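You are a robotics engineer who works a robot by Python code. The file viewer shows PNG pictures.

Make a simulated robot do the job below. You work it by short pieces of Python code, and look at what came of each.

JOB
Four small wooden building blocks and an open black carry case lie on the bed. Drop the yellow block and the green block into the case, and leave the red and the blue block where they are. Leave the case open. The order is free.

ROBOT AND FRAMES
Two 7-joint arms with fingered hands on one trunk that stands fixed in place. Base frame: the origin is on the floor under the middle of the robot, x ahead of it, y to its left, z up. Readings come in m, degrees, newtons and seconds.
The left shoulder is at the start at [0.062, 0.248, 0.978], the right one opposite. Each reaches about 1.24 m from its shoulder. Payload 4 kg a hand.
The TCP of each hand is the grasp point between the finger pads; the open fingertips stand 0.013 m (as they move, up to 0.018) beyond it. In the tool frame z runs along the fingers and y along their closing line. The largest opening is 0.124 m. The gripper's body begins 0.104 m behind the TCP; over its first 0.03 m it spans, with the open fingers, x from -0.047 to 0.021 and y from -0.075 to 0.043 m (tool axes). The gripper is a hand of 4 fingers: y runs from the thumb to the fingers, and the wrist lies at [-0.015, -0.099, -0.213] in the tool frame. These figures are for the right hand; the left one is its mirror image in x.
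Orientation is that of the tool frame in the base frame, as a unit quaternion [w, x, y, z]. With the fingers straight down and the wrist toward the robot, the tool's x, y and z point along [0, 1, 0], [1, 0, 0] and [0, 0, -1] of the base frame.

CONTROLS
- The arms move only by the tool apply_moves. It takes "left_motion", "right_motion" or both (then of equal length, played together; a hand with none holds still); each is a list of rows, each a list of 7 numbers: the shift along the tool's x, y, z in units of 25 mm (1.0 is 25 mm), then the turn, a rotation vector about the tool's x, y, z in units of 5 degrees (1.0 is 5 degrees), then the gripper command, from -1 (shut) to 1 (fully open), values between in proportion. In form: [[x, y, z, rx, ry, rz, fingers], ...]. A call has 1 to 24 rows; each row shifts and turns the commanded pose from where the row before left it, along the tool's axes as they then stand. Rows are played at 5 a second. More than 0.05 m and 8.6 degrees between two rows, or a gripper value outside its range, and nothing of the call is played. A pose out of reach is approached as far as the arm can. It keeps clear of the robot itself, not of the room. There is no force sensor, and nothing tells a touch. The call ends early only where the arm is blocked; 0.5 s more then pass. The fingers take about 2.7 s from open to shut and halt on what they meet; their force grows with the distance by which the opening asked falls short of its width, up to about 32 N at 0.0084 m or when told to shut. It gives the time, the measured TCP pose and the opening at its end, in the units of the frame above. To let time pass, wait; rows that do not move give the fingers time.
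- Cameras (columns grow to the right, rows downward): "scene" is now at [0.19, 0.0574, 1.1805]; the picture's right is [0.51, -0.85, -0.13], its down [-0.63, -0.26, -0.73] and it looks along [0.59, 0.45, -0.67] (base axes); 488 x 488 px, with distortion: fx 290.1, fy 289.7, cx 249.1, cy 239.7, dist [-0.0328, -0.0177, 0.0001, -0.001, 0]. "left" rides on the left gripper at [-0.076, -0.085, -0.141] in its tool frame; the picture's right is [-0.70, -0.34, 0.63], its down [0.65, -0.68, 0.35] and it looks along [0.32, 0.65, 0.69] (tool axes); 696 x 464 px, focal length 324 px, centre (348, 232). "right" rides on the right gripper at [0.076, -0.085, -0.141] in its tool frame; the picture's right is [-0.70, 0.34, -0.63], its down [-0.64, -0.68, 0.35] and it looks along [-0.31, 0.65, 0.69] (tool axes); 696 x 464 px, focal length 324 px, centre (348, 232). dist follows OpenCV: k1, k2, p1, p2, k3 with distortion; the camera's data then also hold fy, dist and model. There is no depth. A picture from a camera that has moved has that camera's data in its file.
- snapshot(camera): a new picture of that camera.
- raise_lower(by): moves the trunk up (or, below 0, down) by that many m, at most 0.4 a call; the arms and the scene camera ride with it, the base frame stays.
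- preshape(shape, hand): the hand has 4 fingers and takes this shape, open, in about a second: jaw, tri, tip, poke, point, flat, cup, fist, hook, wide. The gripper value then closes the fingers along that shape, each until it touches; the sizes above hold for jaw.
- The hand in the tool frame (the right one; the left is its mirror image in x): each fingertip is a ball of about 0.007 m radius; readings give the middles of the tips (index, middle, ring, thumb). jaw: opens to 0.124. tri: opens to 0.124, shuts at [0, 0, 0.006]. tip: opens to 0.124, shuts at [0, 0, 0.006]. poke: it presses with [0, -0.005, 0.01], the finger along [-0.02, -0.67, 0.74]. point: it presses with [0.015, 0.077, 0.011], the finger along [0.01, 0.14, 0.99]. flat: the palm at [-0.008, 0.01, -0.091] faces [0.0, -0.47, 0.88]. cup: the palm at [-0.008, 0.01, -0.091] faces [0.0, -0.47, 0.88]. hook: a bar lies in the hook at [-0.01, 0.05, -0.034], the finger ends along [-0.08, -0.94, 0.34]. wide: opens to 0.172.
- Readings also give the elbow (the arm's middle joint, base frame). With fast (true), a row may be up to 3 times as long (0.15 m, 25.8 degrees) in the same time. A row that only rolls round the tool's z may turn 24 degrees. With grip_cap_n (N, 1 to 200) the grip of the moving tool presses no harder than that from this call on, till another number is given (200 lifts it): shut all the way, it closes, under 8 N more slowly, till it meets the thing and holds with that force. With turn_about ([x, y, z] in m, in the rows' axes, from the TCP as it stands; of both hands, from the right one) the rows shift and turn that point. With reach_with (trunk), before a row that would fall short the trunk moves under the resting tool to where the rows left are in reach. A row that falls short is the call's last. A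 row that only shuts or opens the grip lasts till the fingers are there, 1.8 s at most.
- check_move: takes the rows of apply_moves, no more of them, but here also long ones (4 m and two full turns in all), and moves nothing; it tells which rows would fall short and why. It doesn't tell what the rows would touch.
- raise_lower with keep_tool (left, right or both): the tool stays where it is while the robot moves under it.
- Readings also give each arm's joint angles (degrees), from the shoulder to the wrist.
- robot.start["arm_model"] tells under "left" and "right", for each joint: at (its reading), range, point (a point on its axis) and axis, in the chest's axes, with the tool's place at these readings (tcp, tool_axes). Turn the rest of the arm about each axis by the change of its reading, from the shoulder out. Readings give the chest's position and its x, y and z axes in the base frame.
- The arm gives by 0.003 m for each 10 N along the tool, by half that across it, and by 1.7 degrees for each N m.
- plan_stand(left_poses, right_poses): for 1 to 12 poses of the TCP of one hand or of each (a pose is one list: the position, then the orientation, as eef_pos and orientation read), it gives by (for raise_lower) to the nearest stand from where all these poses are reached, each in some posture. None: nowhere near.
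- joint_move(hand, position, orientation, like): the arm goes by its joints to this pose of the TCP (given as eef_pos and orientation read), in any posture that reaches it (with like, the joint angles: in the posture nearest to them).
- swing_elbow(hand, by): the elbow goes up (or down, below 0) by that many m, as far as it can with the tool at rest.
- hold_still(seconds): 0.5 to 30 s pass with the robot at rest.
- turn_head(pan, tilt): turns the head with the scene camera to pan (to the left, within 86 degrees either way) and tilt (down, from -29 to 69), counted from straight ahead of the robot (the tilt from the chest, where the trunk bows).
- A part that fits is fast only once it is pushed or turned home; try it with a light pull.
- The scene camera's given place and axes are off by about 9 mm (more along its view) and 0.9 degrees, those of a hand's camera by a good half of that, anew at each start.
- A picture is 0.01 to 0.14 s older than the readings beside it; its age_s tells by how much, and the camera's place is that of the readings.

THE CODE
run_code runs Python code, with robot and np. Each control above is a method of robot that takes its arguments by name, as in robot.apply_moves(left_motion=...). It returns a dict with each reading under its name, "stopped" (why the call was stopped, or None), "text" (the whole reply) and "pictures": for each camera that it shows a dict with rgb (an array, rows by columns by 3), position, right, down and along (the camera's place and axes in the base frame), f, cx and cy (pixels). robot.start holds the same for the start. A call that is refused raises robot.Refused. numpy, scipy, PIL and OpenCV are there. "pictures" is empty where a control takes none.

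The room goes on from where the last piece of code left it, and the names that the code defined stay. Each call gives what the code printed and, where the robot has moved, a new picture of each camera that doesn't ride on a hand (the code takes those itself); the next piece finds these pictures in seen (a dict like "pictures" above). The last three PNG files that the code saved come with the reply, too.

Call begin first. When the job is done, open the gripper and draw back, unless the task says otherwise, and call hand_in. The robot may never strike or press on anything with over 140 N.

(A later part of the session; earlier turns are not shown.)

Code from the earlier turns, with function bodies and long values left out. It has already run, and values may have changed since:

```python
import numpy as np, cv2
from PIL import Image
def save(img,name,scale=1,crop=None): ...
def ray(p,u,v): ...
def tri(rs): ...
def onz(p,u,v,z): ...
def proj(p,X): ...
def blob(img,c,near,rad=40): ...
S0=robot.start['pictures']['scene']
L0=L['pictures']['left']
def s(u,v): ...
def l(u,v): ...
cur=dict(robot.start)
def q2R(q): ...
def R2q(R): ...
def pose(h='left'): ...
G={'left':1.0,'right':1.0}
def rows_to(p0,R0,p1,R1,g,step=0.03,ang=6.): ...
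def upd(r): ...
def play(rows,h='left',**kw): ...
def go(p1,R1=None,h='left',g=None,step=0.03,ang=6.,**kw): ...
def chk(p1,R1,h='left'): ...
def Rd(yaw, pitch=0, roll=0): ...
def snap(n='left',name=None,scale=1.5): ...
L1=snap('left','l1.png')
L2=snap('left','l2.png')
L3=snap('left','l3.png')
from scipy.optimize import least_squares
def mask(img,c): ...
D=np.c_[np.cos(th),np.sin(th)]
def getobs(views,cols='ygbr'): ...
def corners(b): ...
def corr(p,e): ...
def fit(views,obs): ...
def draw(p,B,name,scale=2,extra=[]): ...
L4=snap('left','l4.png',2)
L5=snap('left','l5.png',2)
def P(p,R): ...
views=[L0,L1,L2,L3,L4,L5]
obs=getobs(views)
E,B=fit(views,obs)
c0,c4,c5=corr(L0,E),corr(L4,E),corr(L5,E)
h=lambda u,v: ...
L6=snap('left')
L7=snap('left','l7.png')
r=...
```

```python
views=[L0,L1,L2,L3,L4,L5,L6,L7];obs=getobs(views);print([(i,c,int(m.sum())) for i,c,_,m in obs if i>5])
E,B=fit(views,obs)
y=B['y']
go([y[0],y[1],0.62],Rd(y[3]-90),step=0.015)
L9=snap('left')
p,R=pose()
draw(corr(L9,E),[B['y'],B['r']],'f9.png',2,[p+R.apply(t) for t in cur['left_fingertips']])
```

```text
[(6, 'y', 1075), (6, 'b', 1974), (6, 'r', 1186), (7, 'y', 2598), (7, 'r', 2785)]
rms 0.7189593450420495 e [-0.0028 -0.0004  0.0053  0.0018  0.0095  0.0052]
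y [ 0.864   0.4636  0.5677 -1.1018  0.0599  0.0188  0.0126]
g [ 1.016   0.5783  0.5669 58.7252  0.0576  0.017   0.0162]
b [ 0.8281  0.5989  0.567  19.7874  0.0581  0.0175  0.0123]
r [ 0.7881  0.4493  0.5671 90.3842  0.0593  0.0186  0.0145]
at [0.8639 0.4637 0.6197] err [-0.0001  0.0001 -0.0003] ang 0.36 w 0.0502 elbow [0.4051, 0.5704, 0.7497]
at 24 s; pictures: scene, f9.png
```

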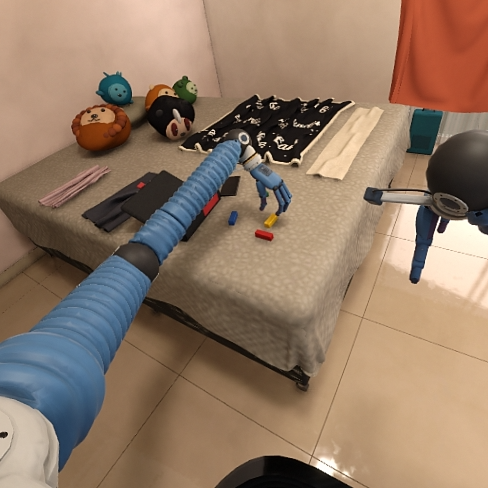

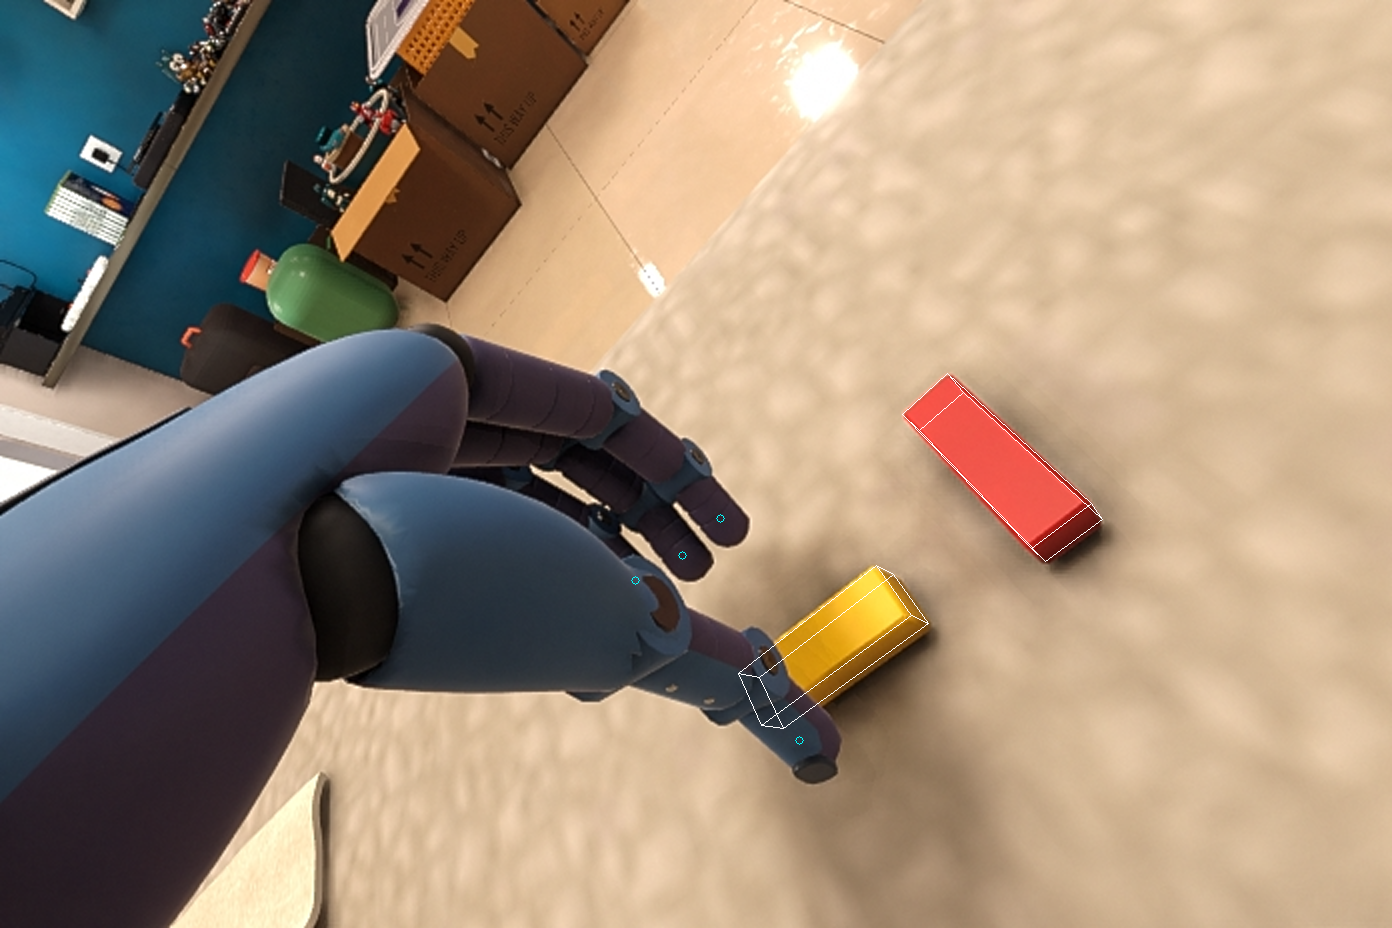

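```python
go([y[0]-0.002,y[1],0.585],Rd(y[3]-90),step=0.01)
go([y[0]-0.002,y[1],0.573],Rd(y[3]-90),step=0.005)
La=snap('left','la.png')
G['left']=-1
r=play([[0,0,0,0,0,0,-0.5],[0,0,0,0,0,0,-1],[0,0,0,0,0,0,-1]],grip_cap_n=12)
print(cur['left_width'],cur['left_fingertips'],cur['left_eef_pos'])
Lb=snap('left','lb.png')
```

```text
at [0.8626 0.4618 0.5835] err [ 0.0006 -0.0018 -0.0015] ang 0.37 w 0.0502 elbow [0.3995, 0.5644, 0.7367]
at [0.8627 0.4639 0.5777] err [0.0007 0.0003 0.0047] ang 0.74 w 0.0491 elbow [0.3962, 0.5629, 0.7341]
0.0 [[-0.008, 0.0043, 0.0042], [0.0088, 0.0067, 0.0041], [0.0249, 0.0048, 0.0008], [0.0009, -0.0029, 0.0063]] [0.8627, 0.4646, 0.5745]
at 29 s; pictures: scene, la.png, lb.png
```

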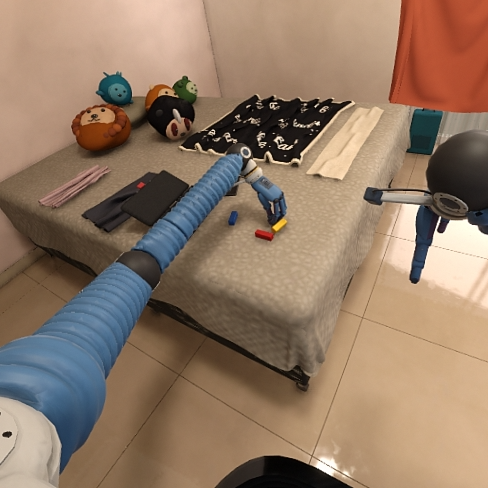

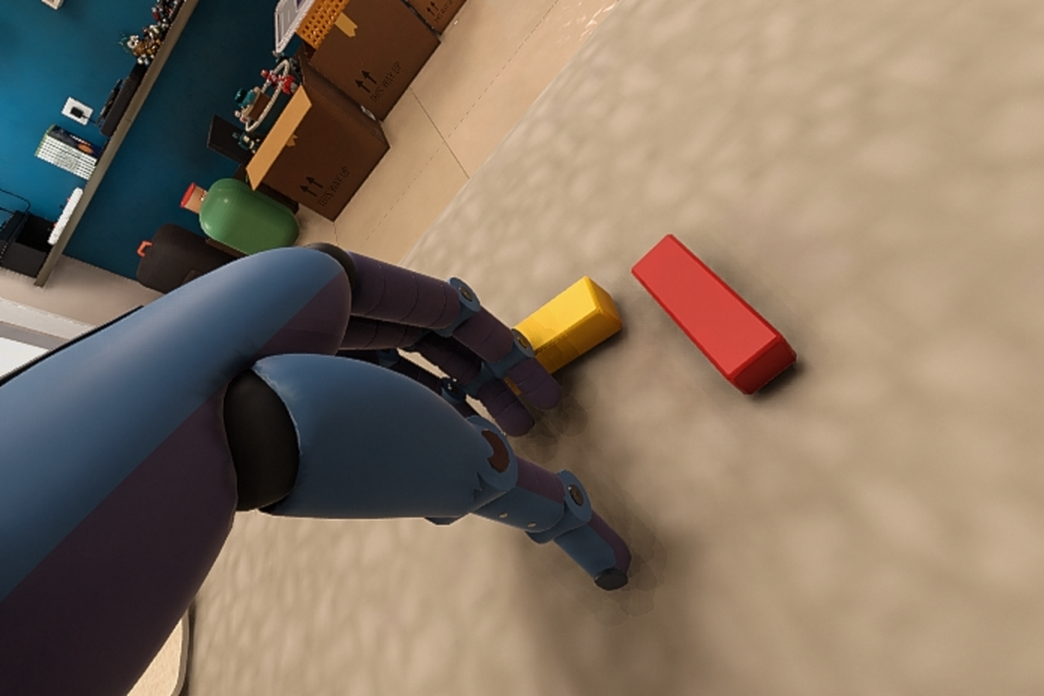

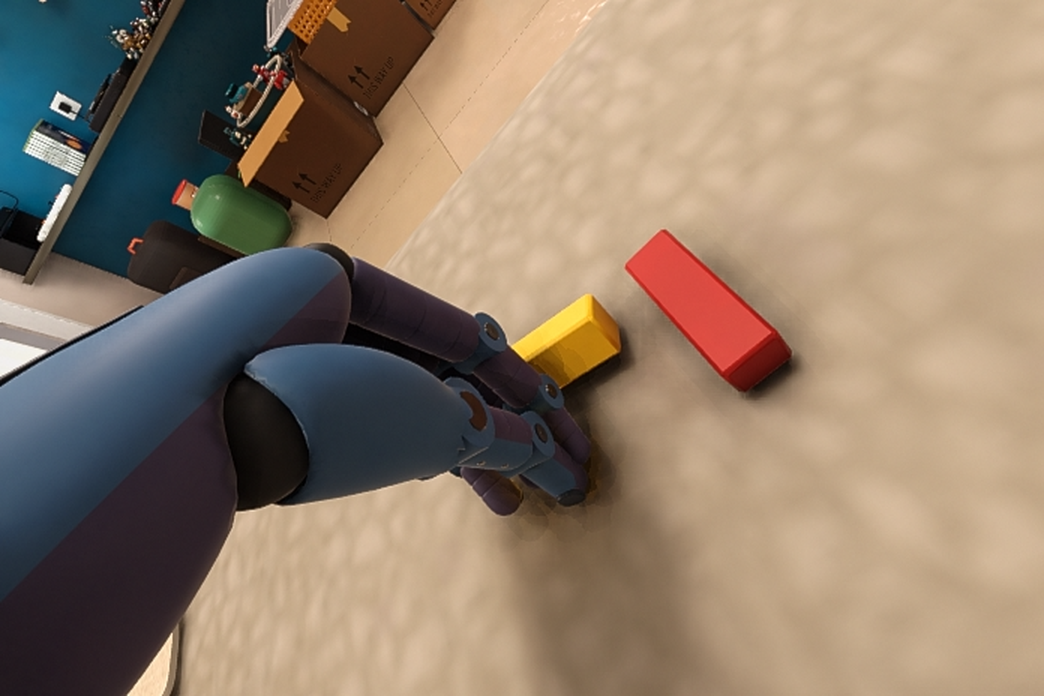

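```python
p,R=pose()
go([p[0],p[1]+0.003,0.66],Rd(-91),step=0.012)
G['left']=-0.2;play([[0,0,0,0,0,0,-0.2]]*2)
Lc=snap('left')
draw(corr(Lc,E),[B['y'],B['r']],'fc.png',2)
draw(corr(La,E),[B['y'],B['r']],'fa.png',1.5)
```

```text
at [0.8613 0.4682 0.6601] err [-0.0014  0.0006  0.0001] ang 0.29 w 0.0 elbow [0.4065, 0.573, 0.7641]
at 32 s; pictures: scene, fc.png, fa.png
```

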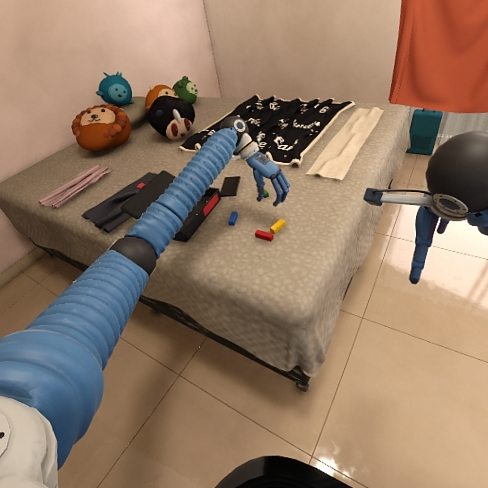

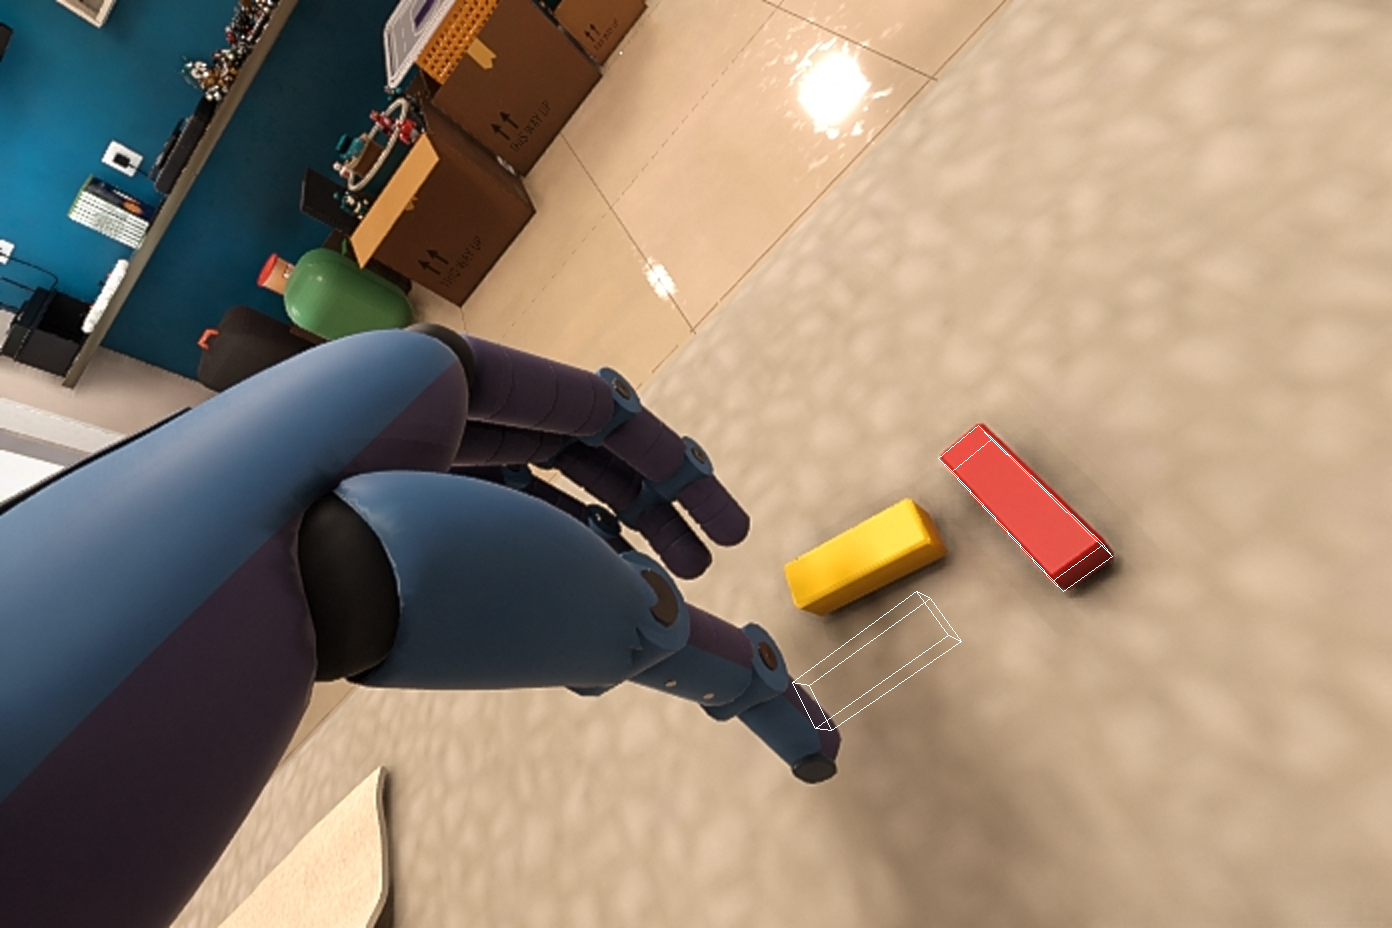

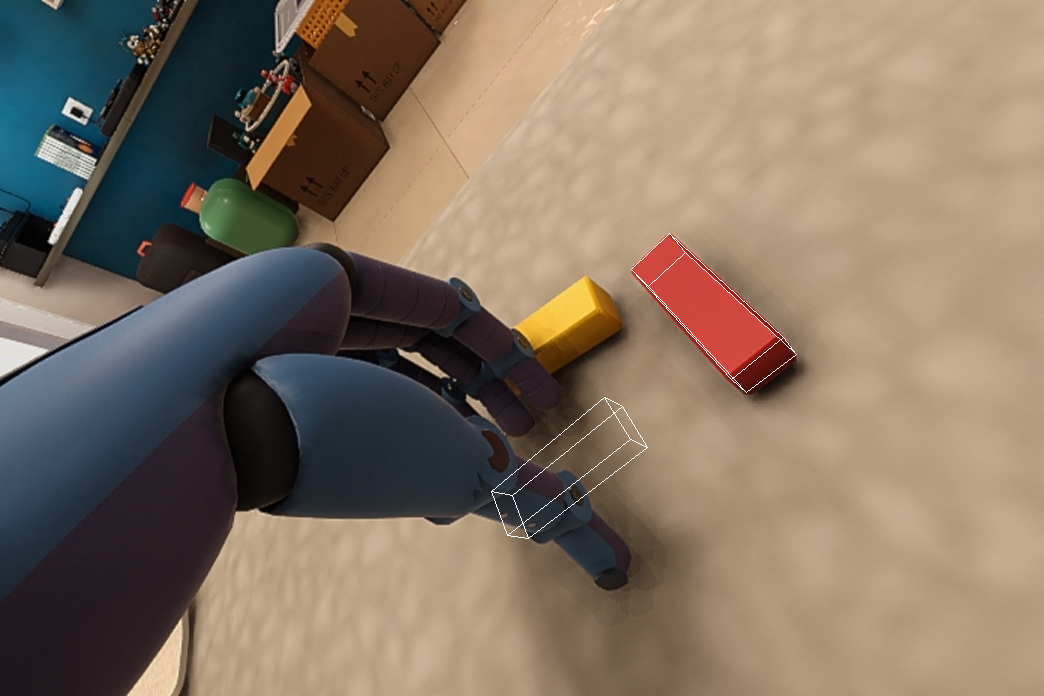

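```python
def fit1(views,c,b0,free_z=False):
    ob=[]
    for p in views:
        q=corr(p,E);ce,m=blob(p['rgb'],c,proj(q,b0[:3]),90);ys,xs=np.nonzero(m);ob.append((q,(np.c_[xs,ys]@D.T).max(0)+0.4))
    def mk(x): return np.r_[x[0],x[1],x[3] if free_z else b0[2],x[2],b0[4:]]
    def res(x): return np.concatenate([(np.array([proj(q,X) for X in corners(mk(x))])@D.T).max(0)-s for q,s in ob])
    s=least_squares(res,[b0[0],b0[1],b0[3]]+([b0[2]] if free_z else []),x_scale='jac',loss='soft_l1')
    print(c,mk(s.x),'rms',np.sqrt(np.mean(s.fun**2)));return mk(s.x)
y0=B['y'].copy();y0[2]=0.567;y0[5:]=0.0175,0.016
fit1([L7],'y',y0)
y=fit1([Lc],'y',y0)
go([y[0],y[1],0.65],Rd(y[3]-90),step=0.015)
Ld=snap('left')
y=fit1([Ld],'y',y)
draw(corr(Ld,E),[y,B['r']],'fd.png',1.5)
```

```text
y [ 0.8644  0.4635  0.567  -0.4774  0.0599  0.0175  0.016 ] rms 0.5635721331950326
y [  0.8467   0.4264   0.567  -12.0293   0.0599   0.0175   0.016 ] rms 1.150897004072371
at [0.8459 0.4267 0.6499] err [-0.0008  0.0003 -0.0001] ang 0.41 w 0.0488 elbow [0.4094, 0.5636, 0.753]
y [  0.846    0.4266   0.567  -12.9682   0.0599   0.0175   0.016 ] rms 4.104180258207659
at 33 s; pictures: scene, fd.png
```

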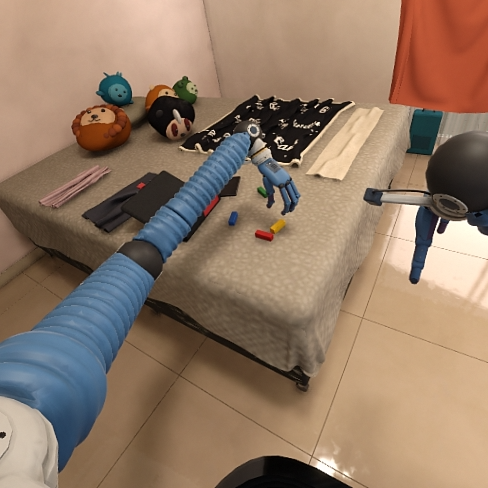

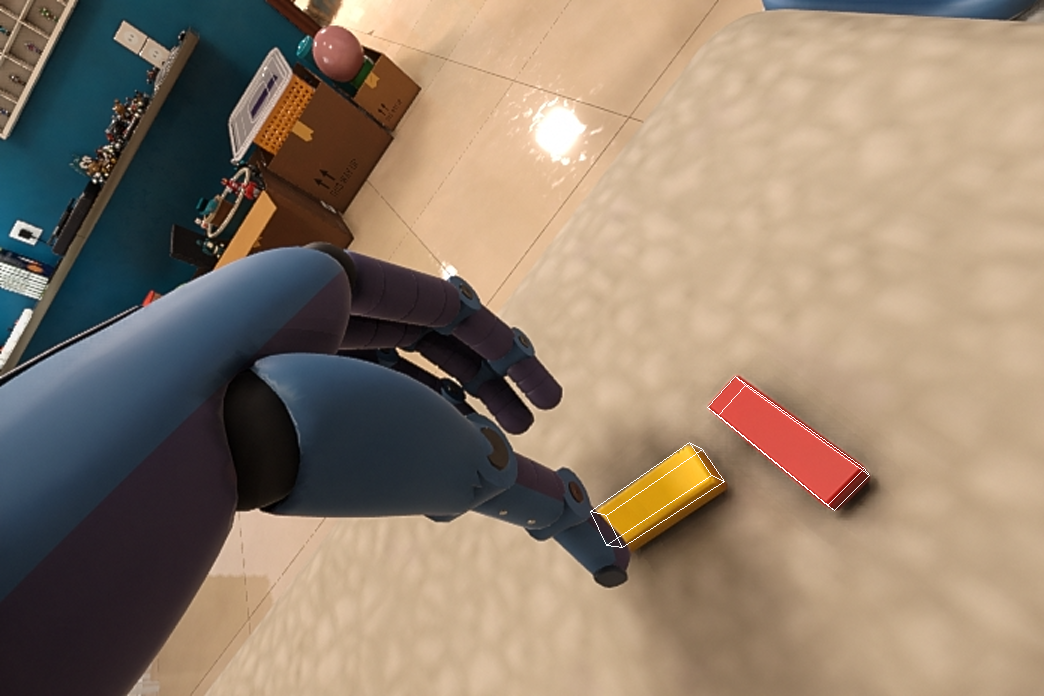

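```python
Ry=Rd(-102)
ims=[]
for z in(0.615,0.594):
    go([0.846,0.4268,z],Ry,step=0.008)
    q=snap('left');draw(corr(q,E),[y,B['r']],f'z{int(z*1000)}.png',1.5)
```

```text
at [0.8464 0.426  0.6157] err [ 0.0004 -0.0008  0.0007] ang 0.24 w 0.0488 elbow [0.4076, 0.5575, 0.7418]
at [0.845  0.428  0.5918] err [-0.001   0.0012 -0.0022] ang 0.54 w 0.0488 elbow [0.4018, 0.5579, 0.7359]
at 36 s; pictures: scene, z615.png, z594.png
```

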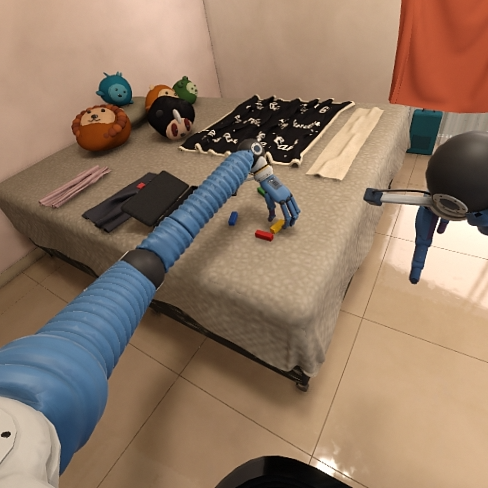

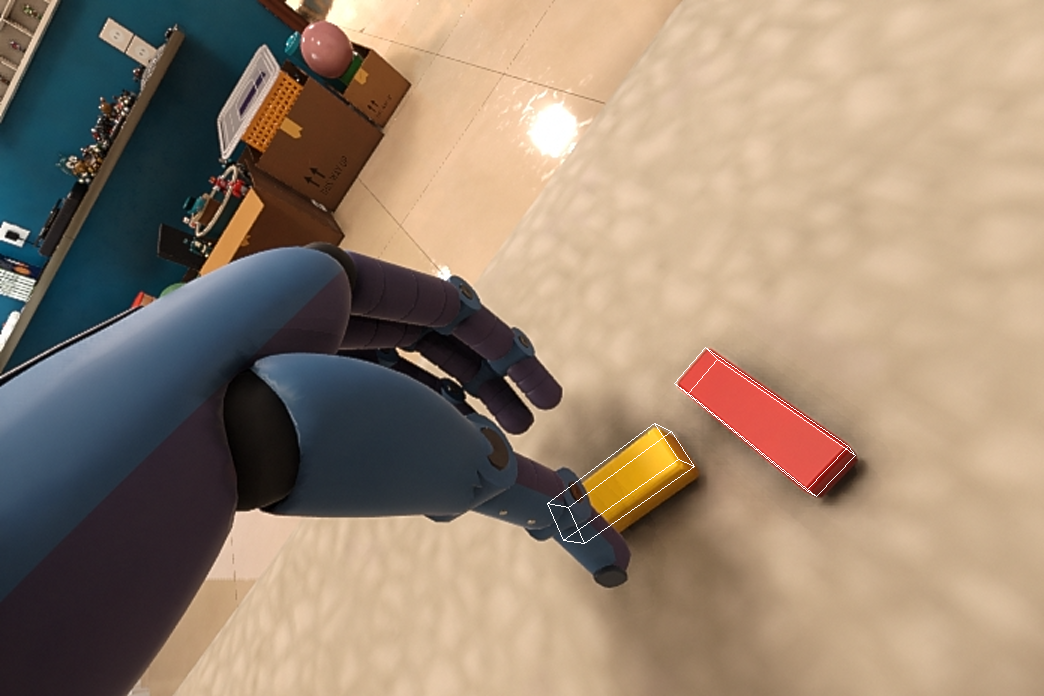

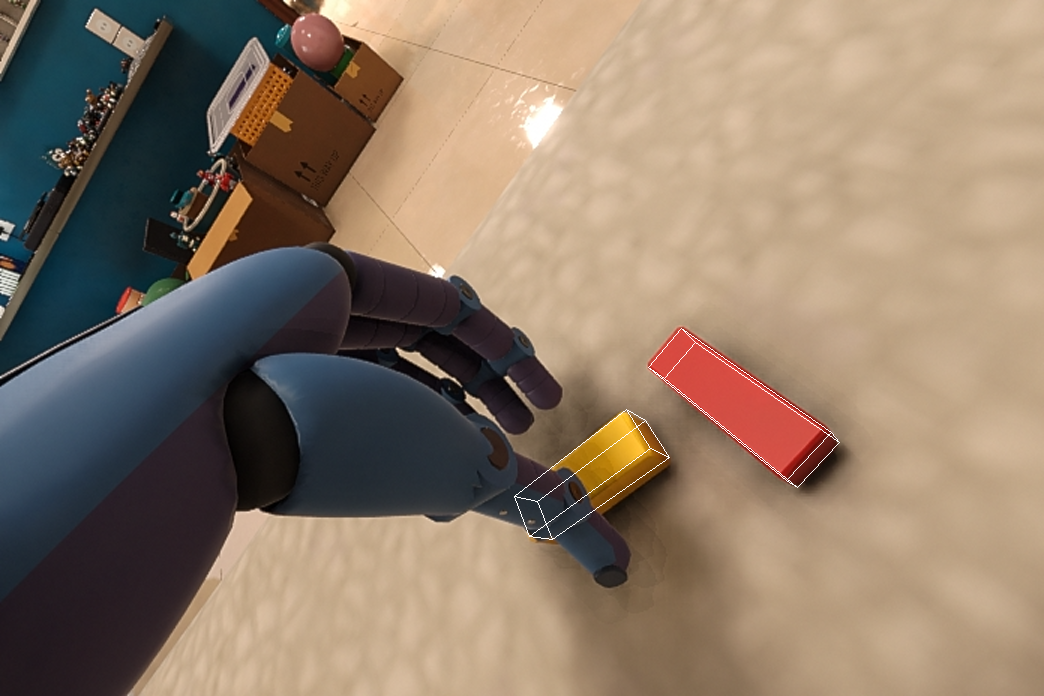

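```python
go([0.846,0.4272,0.5755],Ry,step=0.005)
q=snap('left');draw(corr(q,E),[y,B['r']],'za.png',1.5)
G['left']=-1
r=play([[0,0,0,0,0,0,-0.5],[0,0,0,0,0,0,-1],[0,0,0,0,0,0,-1]],grip_cap_n=12)
print(cur['left_width'],cur['left_fingertips'],cur['left_eef_pos'])
q=snap('left','lb.png')
```

```text
at [0.847  0.4259 0.577 ] err [ 0.001  -0.0013  0.0015] ang 0.21 w 0.0488 elbow [0.4024, 0.5551, 0.7279]
0.0195 [[-0.0083, 0.0202, 0.0049], [0.0095, 0.0181, 0.0054], [0.0262, 0.0152, 0.0001], [-0.0005, -0.0145, 0.0068]] [0.8469, 0.4258, 0.5775]
at 39 s; pictures: scene, za.png, lb.png
```

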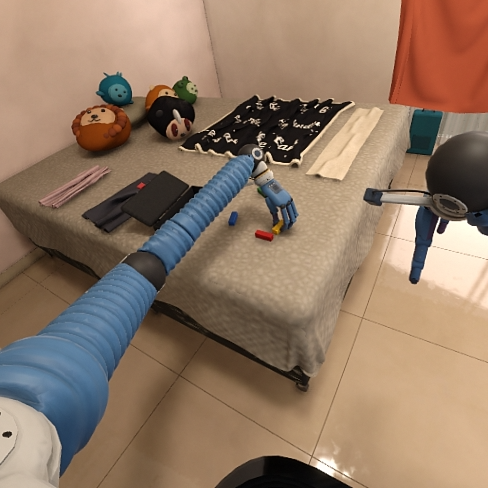

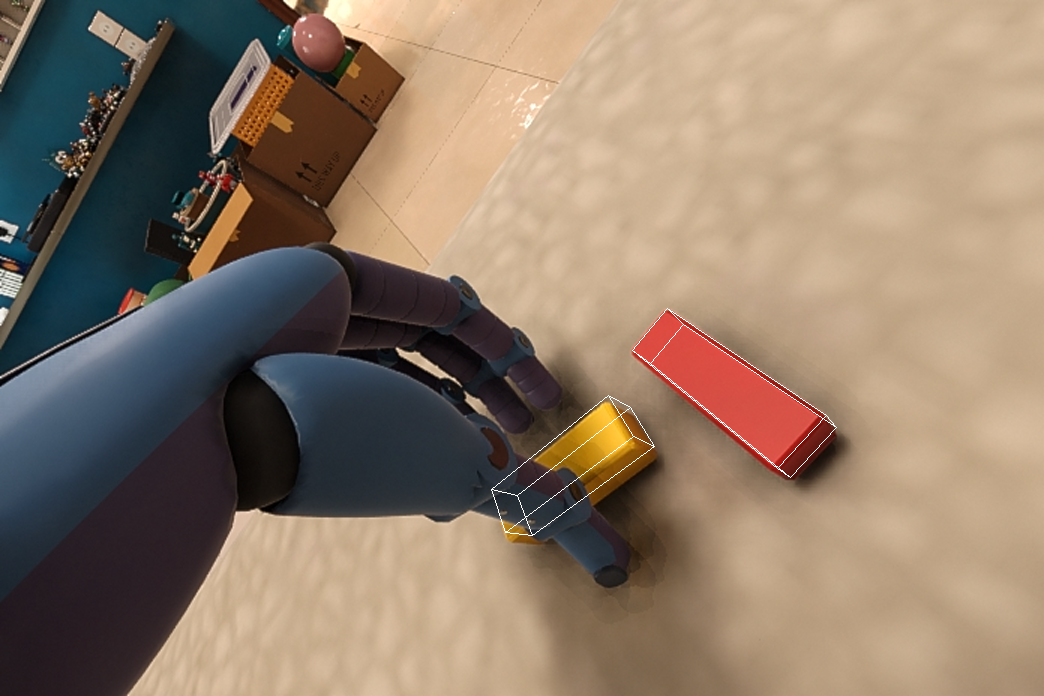

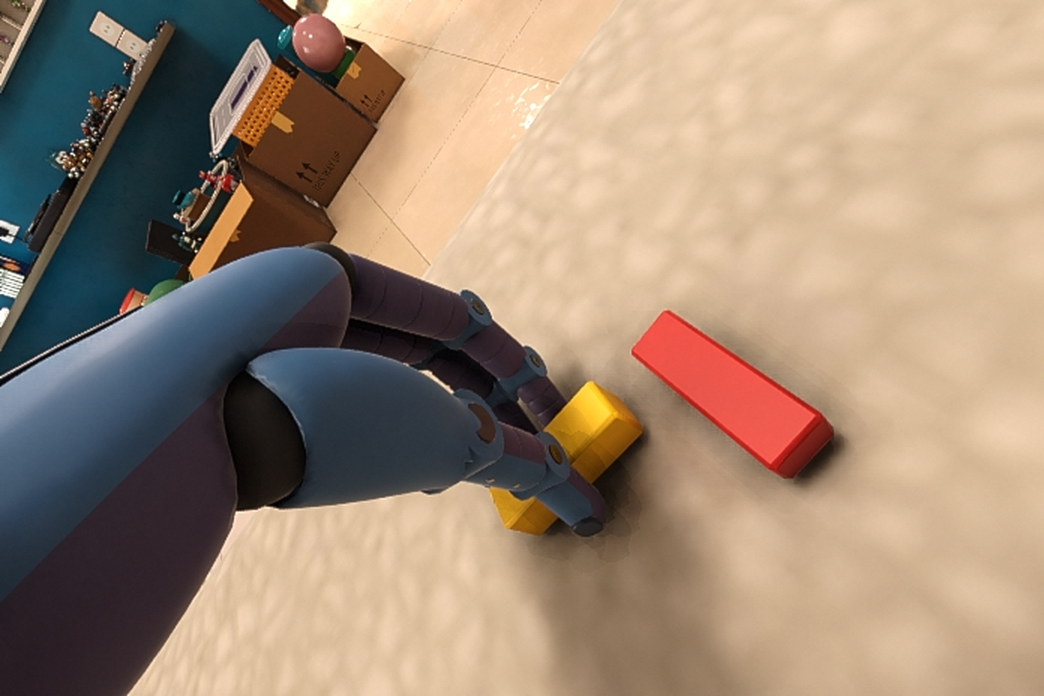

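```python
p,R=pose()
go([p[0],p[1],0.60],Ry,step=0.006)
q=snap('left','a.png',1)
go([p[0],p[1],0.69],Ry,step=0.015)
print(cur['left_fingertips'])
q=snap('left','b.png',1.5)
chk([0.76,0.765,0.69],Rd(-82))
```

```text
at [0.8461 0.4258 0.5987] err [-0.0008  0.     -0.0013] ang 0.47 w 0.0194 elbow [0.4016, 0.5614, 0.7391]
at [0.8474 0.4266 0.6903] err [0.0005 0.0008 0.0003] ang 0.37 w 0.0189 elbow [0.4183, 0.5747, 0.7827]
[[-0.0083, 0.0202, 0.0049], [0.0095, 0.0181, 0.0054], [0.0262, 0.0152, 0.0001], [-0.0005, -0.0145, 0.0068]]
every row is in reach
left fingertips at the last pose, as now bent (base frame): [[0.754, 0.743, 0.687], [0.771, 0.748, 0.687], [0.787, 0.752, 0.692], [0.757, 0.779, 0.686]]
at 42 s; pictures: scene, a.png, b.png
```

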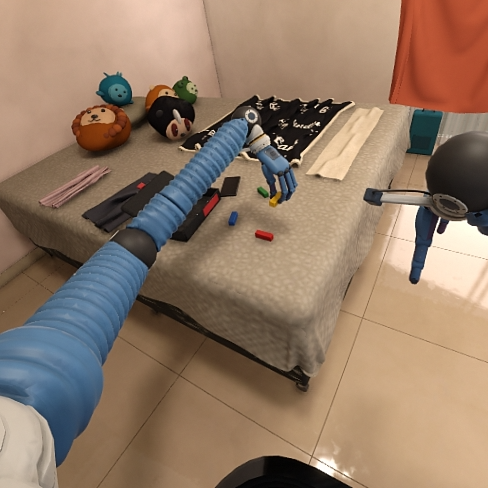

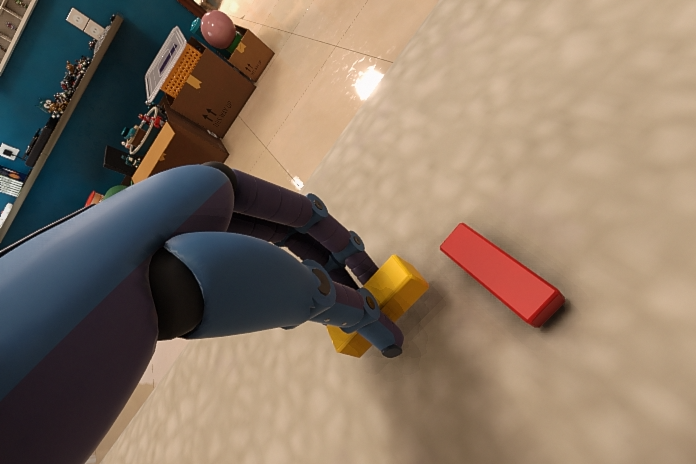

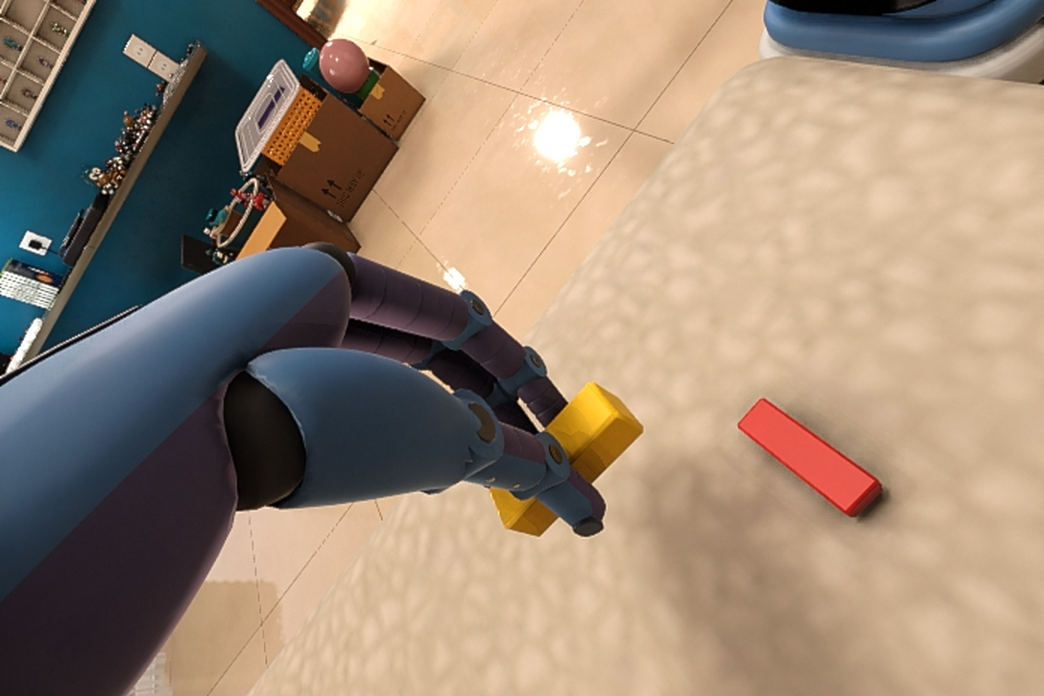

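```python
go([0.82,0.55,0.71],Rd(-92),step=0.02)
go([0.745,0.762,0.69],Rd(-82),step=0.02)
q=snap('left')
rim=[(0.927,0.724,.608),(0.916,0.853,.6),(0.650,0.815,.6),(0.663,0.686,.608)]
draw(corr(q,E),[],'a.png',1.5,rim+[(0.745,0.762,0.565)])
```

```text
at [0.8192 0.5498 0.7108] err [-0.0008 -0.0002  0.0008] ang 0.55 w 0.0189 elbow [0.3696, 0.6333, 0.8031]
at [0.746  0.7619 0.6893] err [ 0.001  -0.0001 -0.0007] ang 0.19 w 0.0189 elbow [0.2993, 0.6862, 0.8299]
at 47 s; pictures: scene, a.png
```

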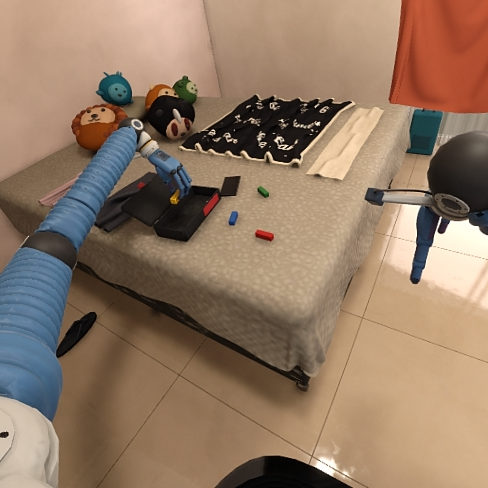

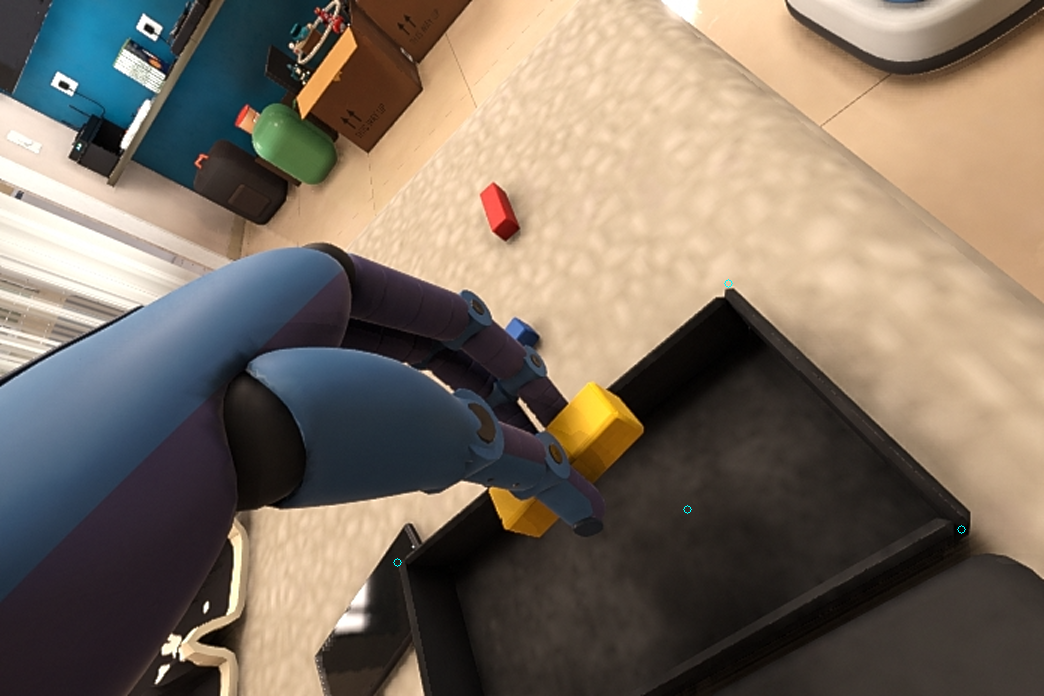

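```python
go([0.742,0.762,0.62],Rd(-82),step=0.015)
go([0.742,0.762,0.594],Rd(-82),step=0.007)
q=snap('left','a.png',1)
G['left']=-0.3
play([[0,0,0,0,0,0,-0.3]]*3);print(cur['left_width'])
q=snap('left','b.png',1)
go([0.742,0.762,0.72],Rd(-82),step=0.015)
q=snap('left','c.png',1.5)
```

```text
at [0.743  0.7619 0.6212] err [ 0.001  -0.0001  0.0012] ang 0.58 w 0.0189 elbow [0.2888, 0.6859, 0.8085]
at [0.7412 0.7625 0.5934] err [-0.0008  0.0005 -0.0006] ang 0.51 w 0.0189 elbow [0.2911, 0.683, 0.8002]
0.0449
at [0.741  0.7622 0.7185] err [-0.001   0.0002 -0.0015] ang 0.09 w 0.0442 elbow [0.2978, 0.6932, 0.8423]
at 54 s; pictures: scene, a.png, b.png, c.png
```

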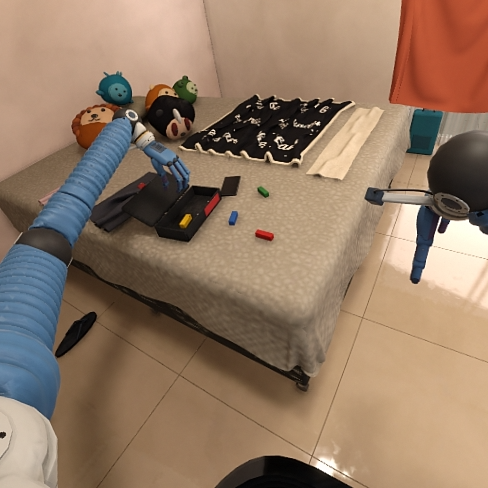

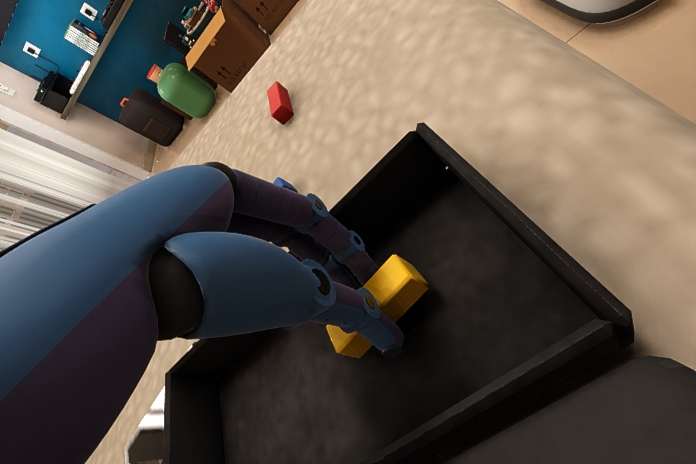

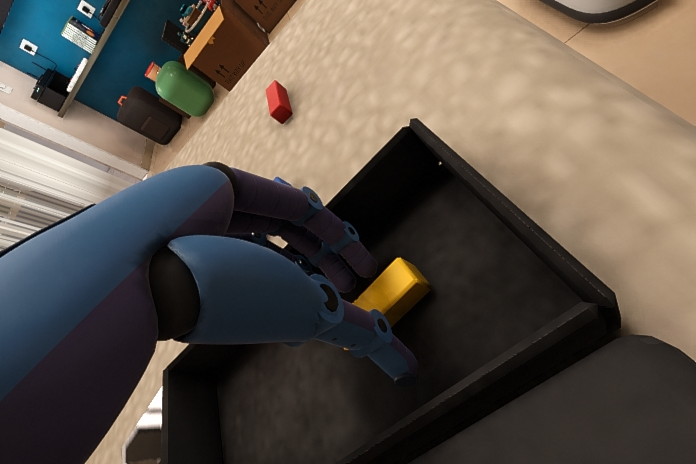

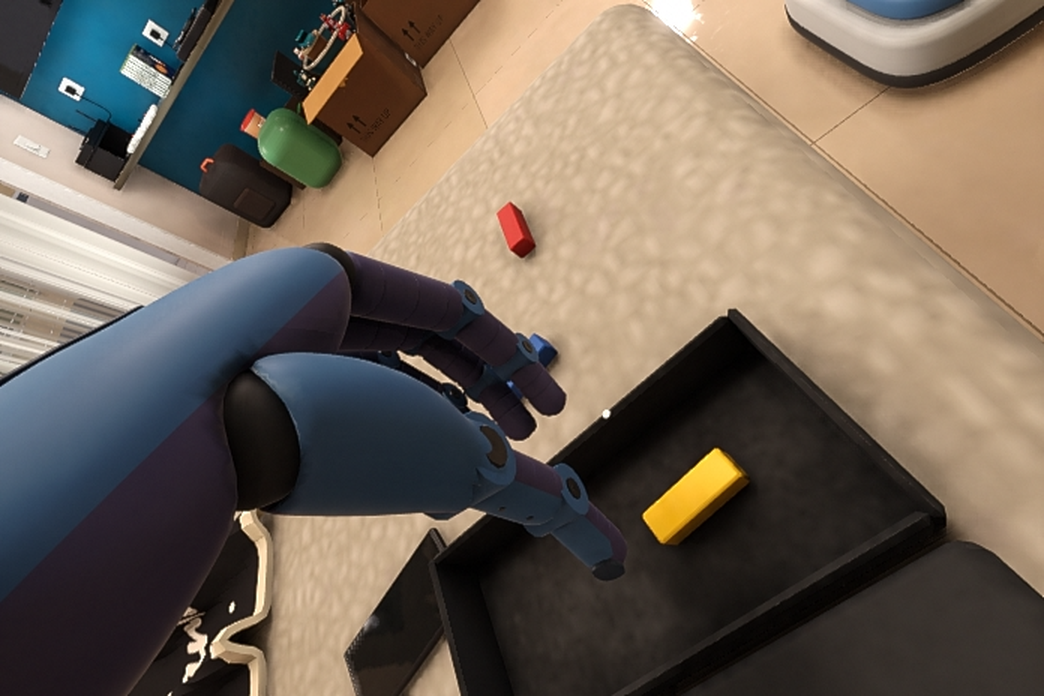

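```python
draw(corr(q,E),[B['r'],B['b']],'a.png',1.5,rim)
go([0.80,0.80,0.80],Rd(-45))
q5=snap('left')
Image.fromarray(np.vstack([L5['rgb'],q5['rgb']])).resize((1044,1392),Image.LANCZOS).save('b.png')
print(L5['position'],q5['position'])
sc=robot.snapshot(camera='scene')['pictures']['scene']
Image.fromarray(np.vstack([S0['rgb'][150:260,70:300],sc['rgb'][150:260,70:300]])).resize((1150,1100),Image.LANCZOS).save('c.png')
```

```text
at [0.8006 0.799  0.8007] err [ 0.0006 -0.001   0.0007] ang 0.29 w 0.0442 elbow [0.3152, 0.6913, 0.8742]
[0.6884 0.8069 0.9427] [0.6866 0.804  0.9409]
at 56 s; pictures: scene, a.png, b.png, c.png
```

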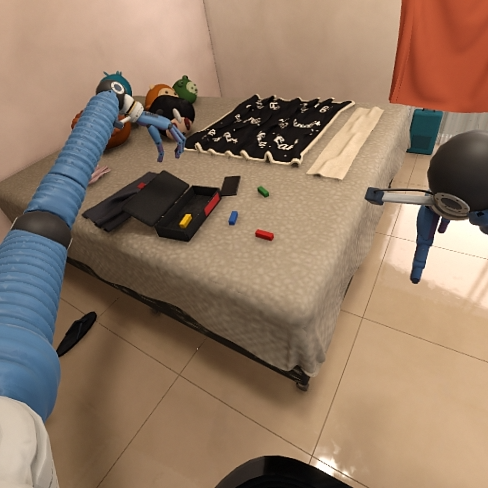

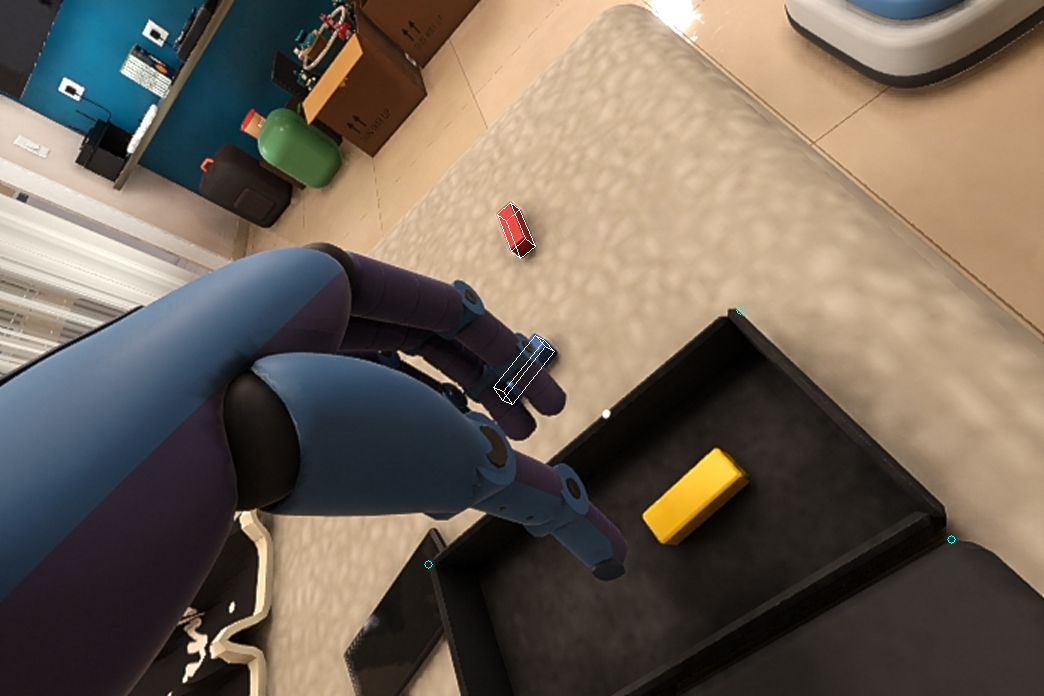

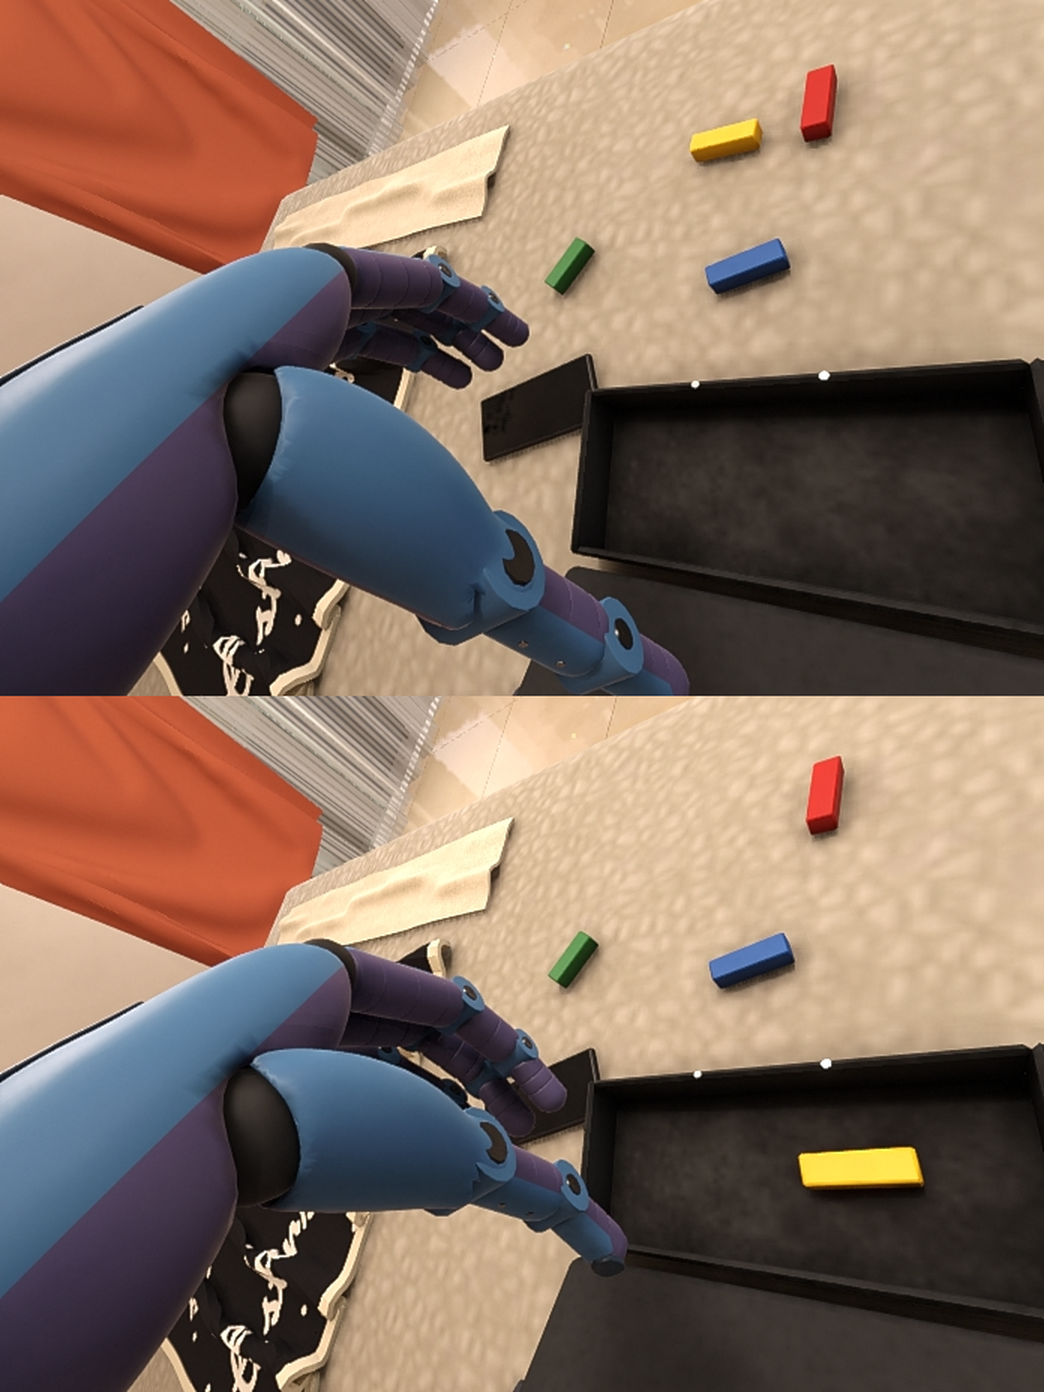

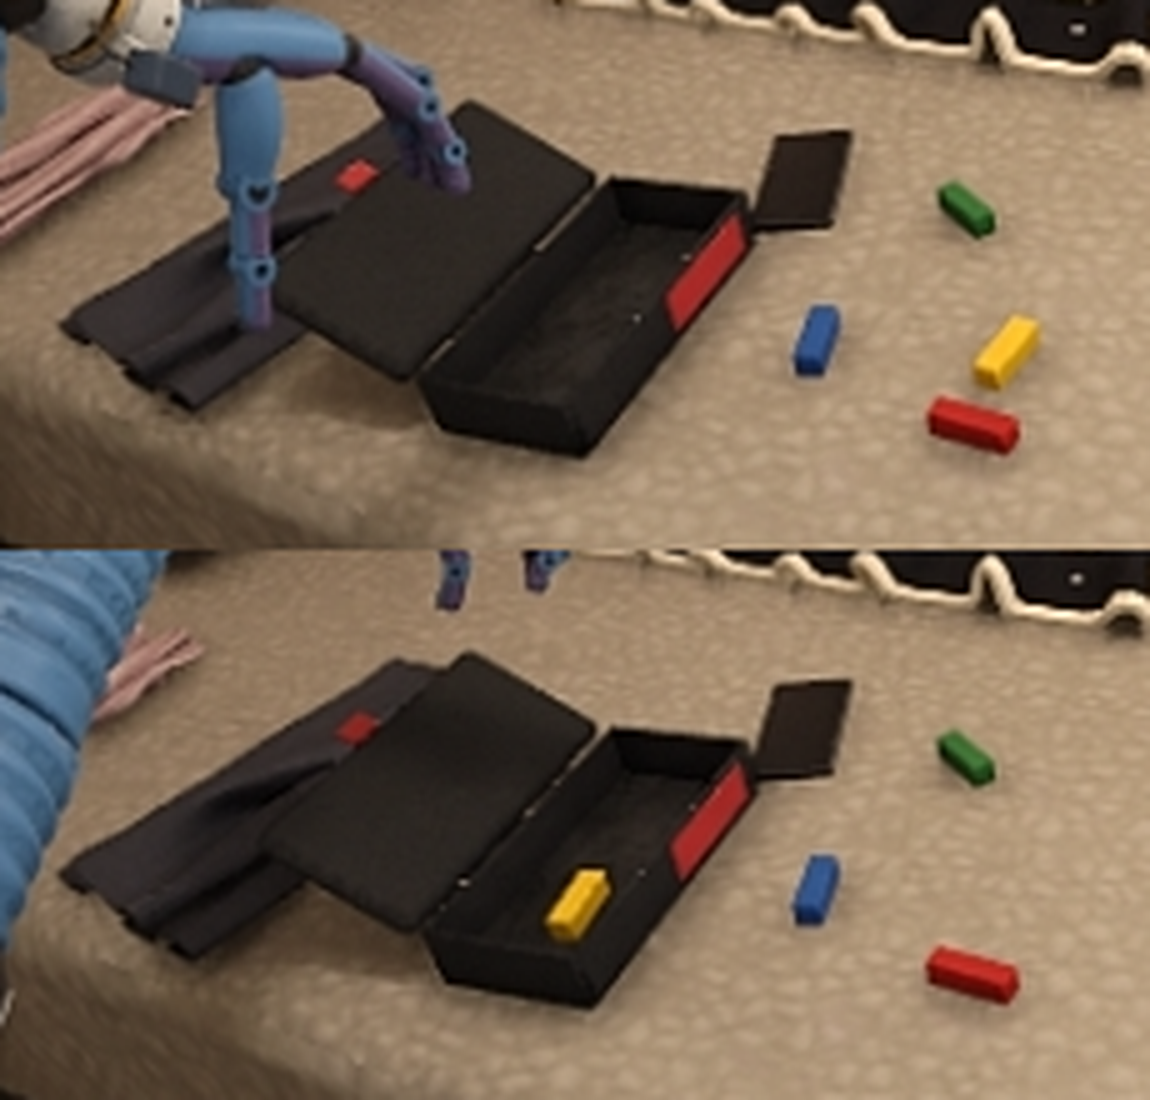

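```python
go([0.88,0.62,0.76],Rd(-31),g=0.0)
chk([1.016,0.578,0.70],Rd(-31))
chk([1.016,0.578,0.574],Rd(-31))
print(robot.plan_stand(left_poses=[P([1.016,0.578,0.572],Rd(-31)),P([1.016,0.578,0.70],Rd(-31)),P([0.83,0.77,0.60],Rd(8))])['text'])
```

```text
at [0.8786 0.6196 0.7609] err [-0.0014 -0.0004  0.0009] ang 0.39 w 0.0622 elbow [0.3422, 0.66, 0.8241]
every row is in reach
left fingertips at the last pose, as now bent (base frame): [[1.046, 0.552, 0.695], [1.055, 0.566, 0.695], [1.064, 0.581, 0.7], [0.984, 0.598, 0.693]]
every row is in reach
left fingertips at the last pose, as now bent (base frame): [[1.046, 0.551, 0.569], [1.055, 0.566, 0.569], [1.064, 0.58, 0.574], [0.984, 0.598, 0.567]]
by: -0.1
at 58 s; pictures: scene
```

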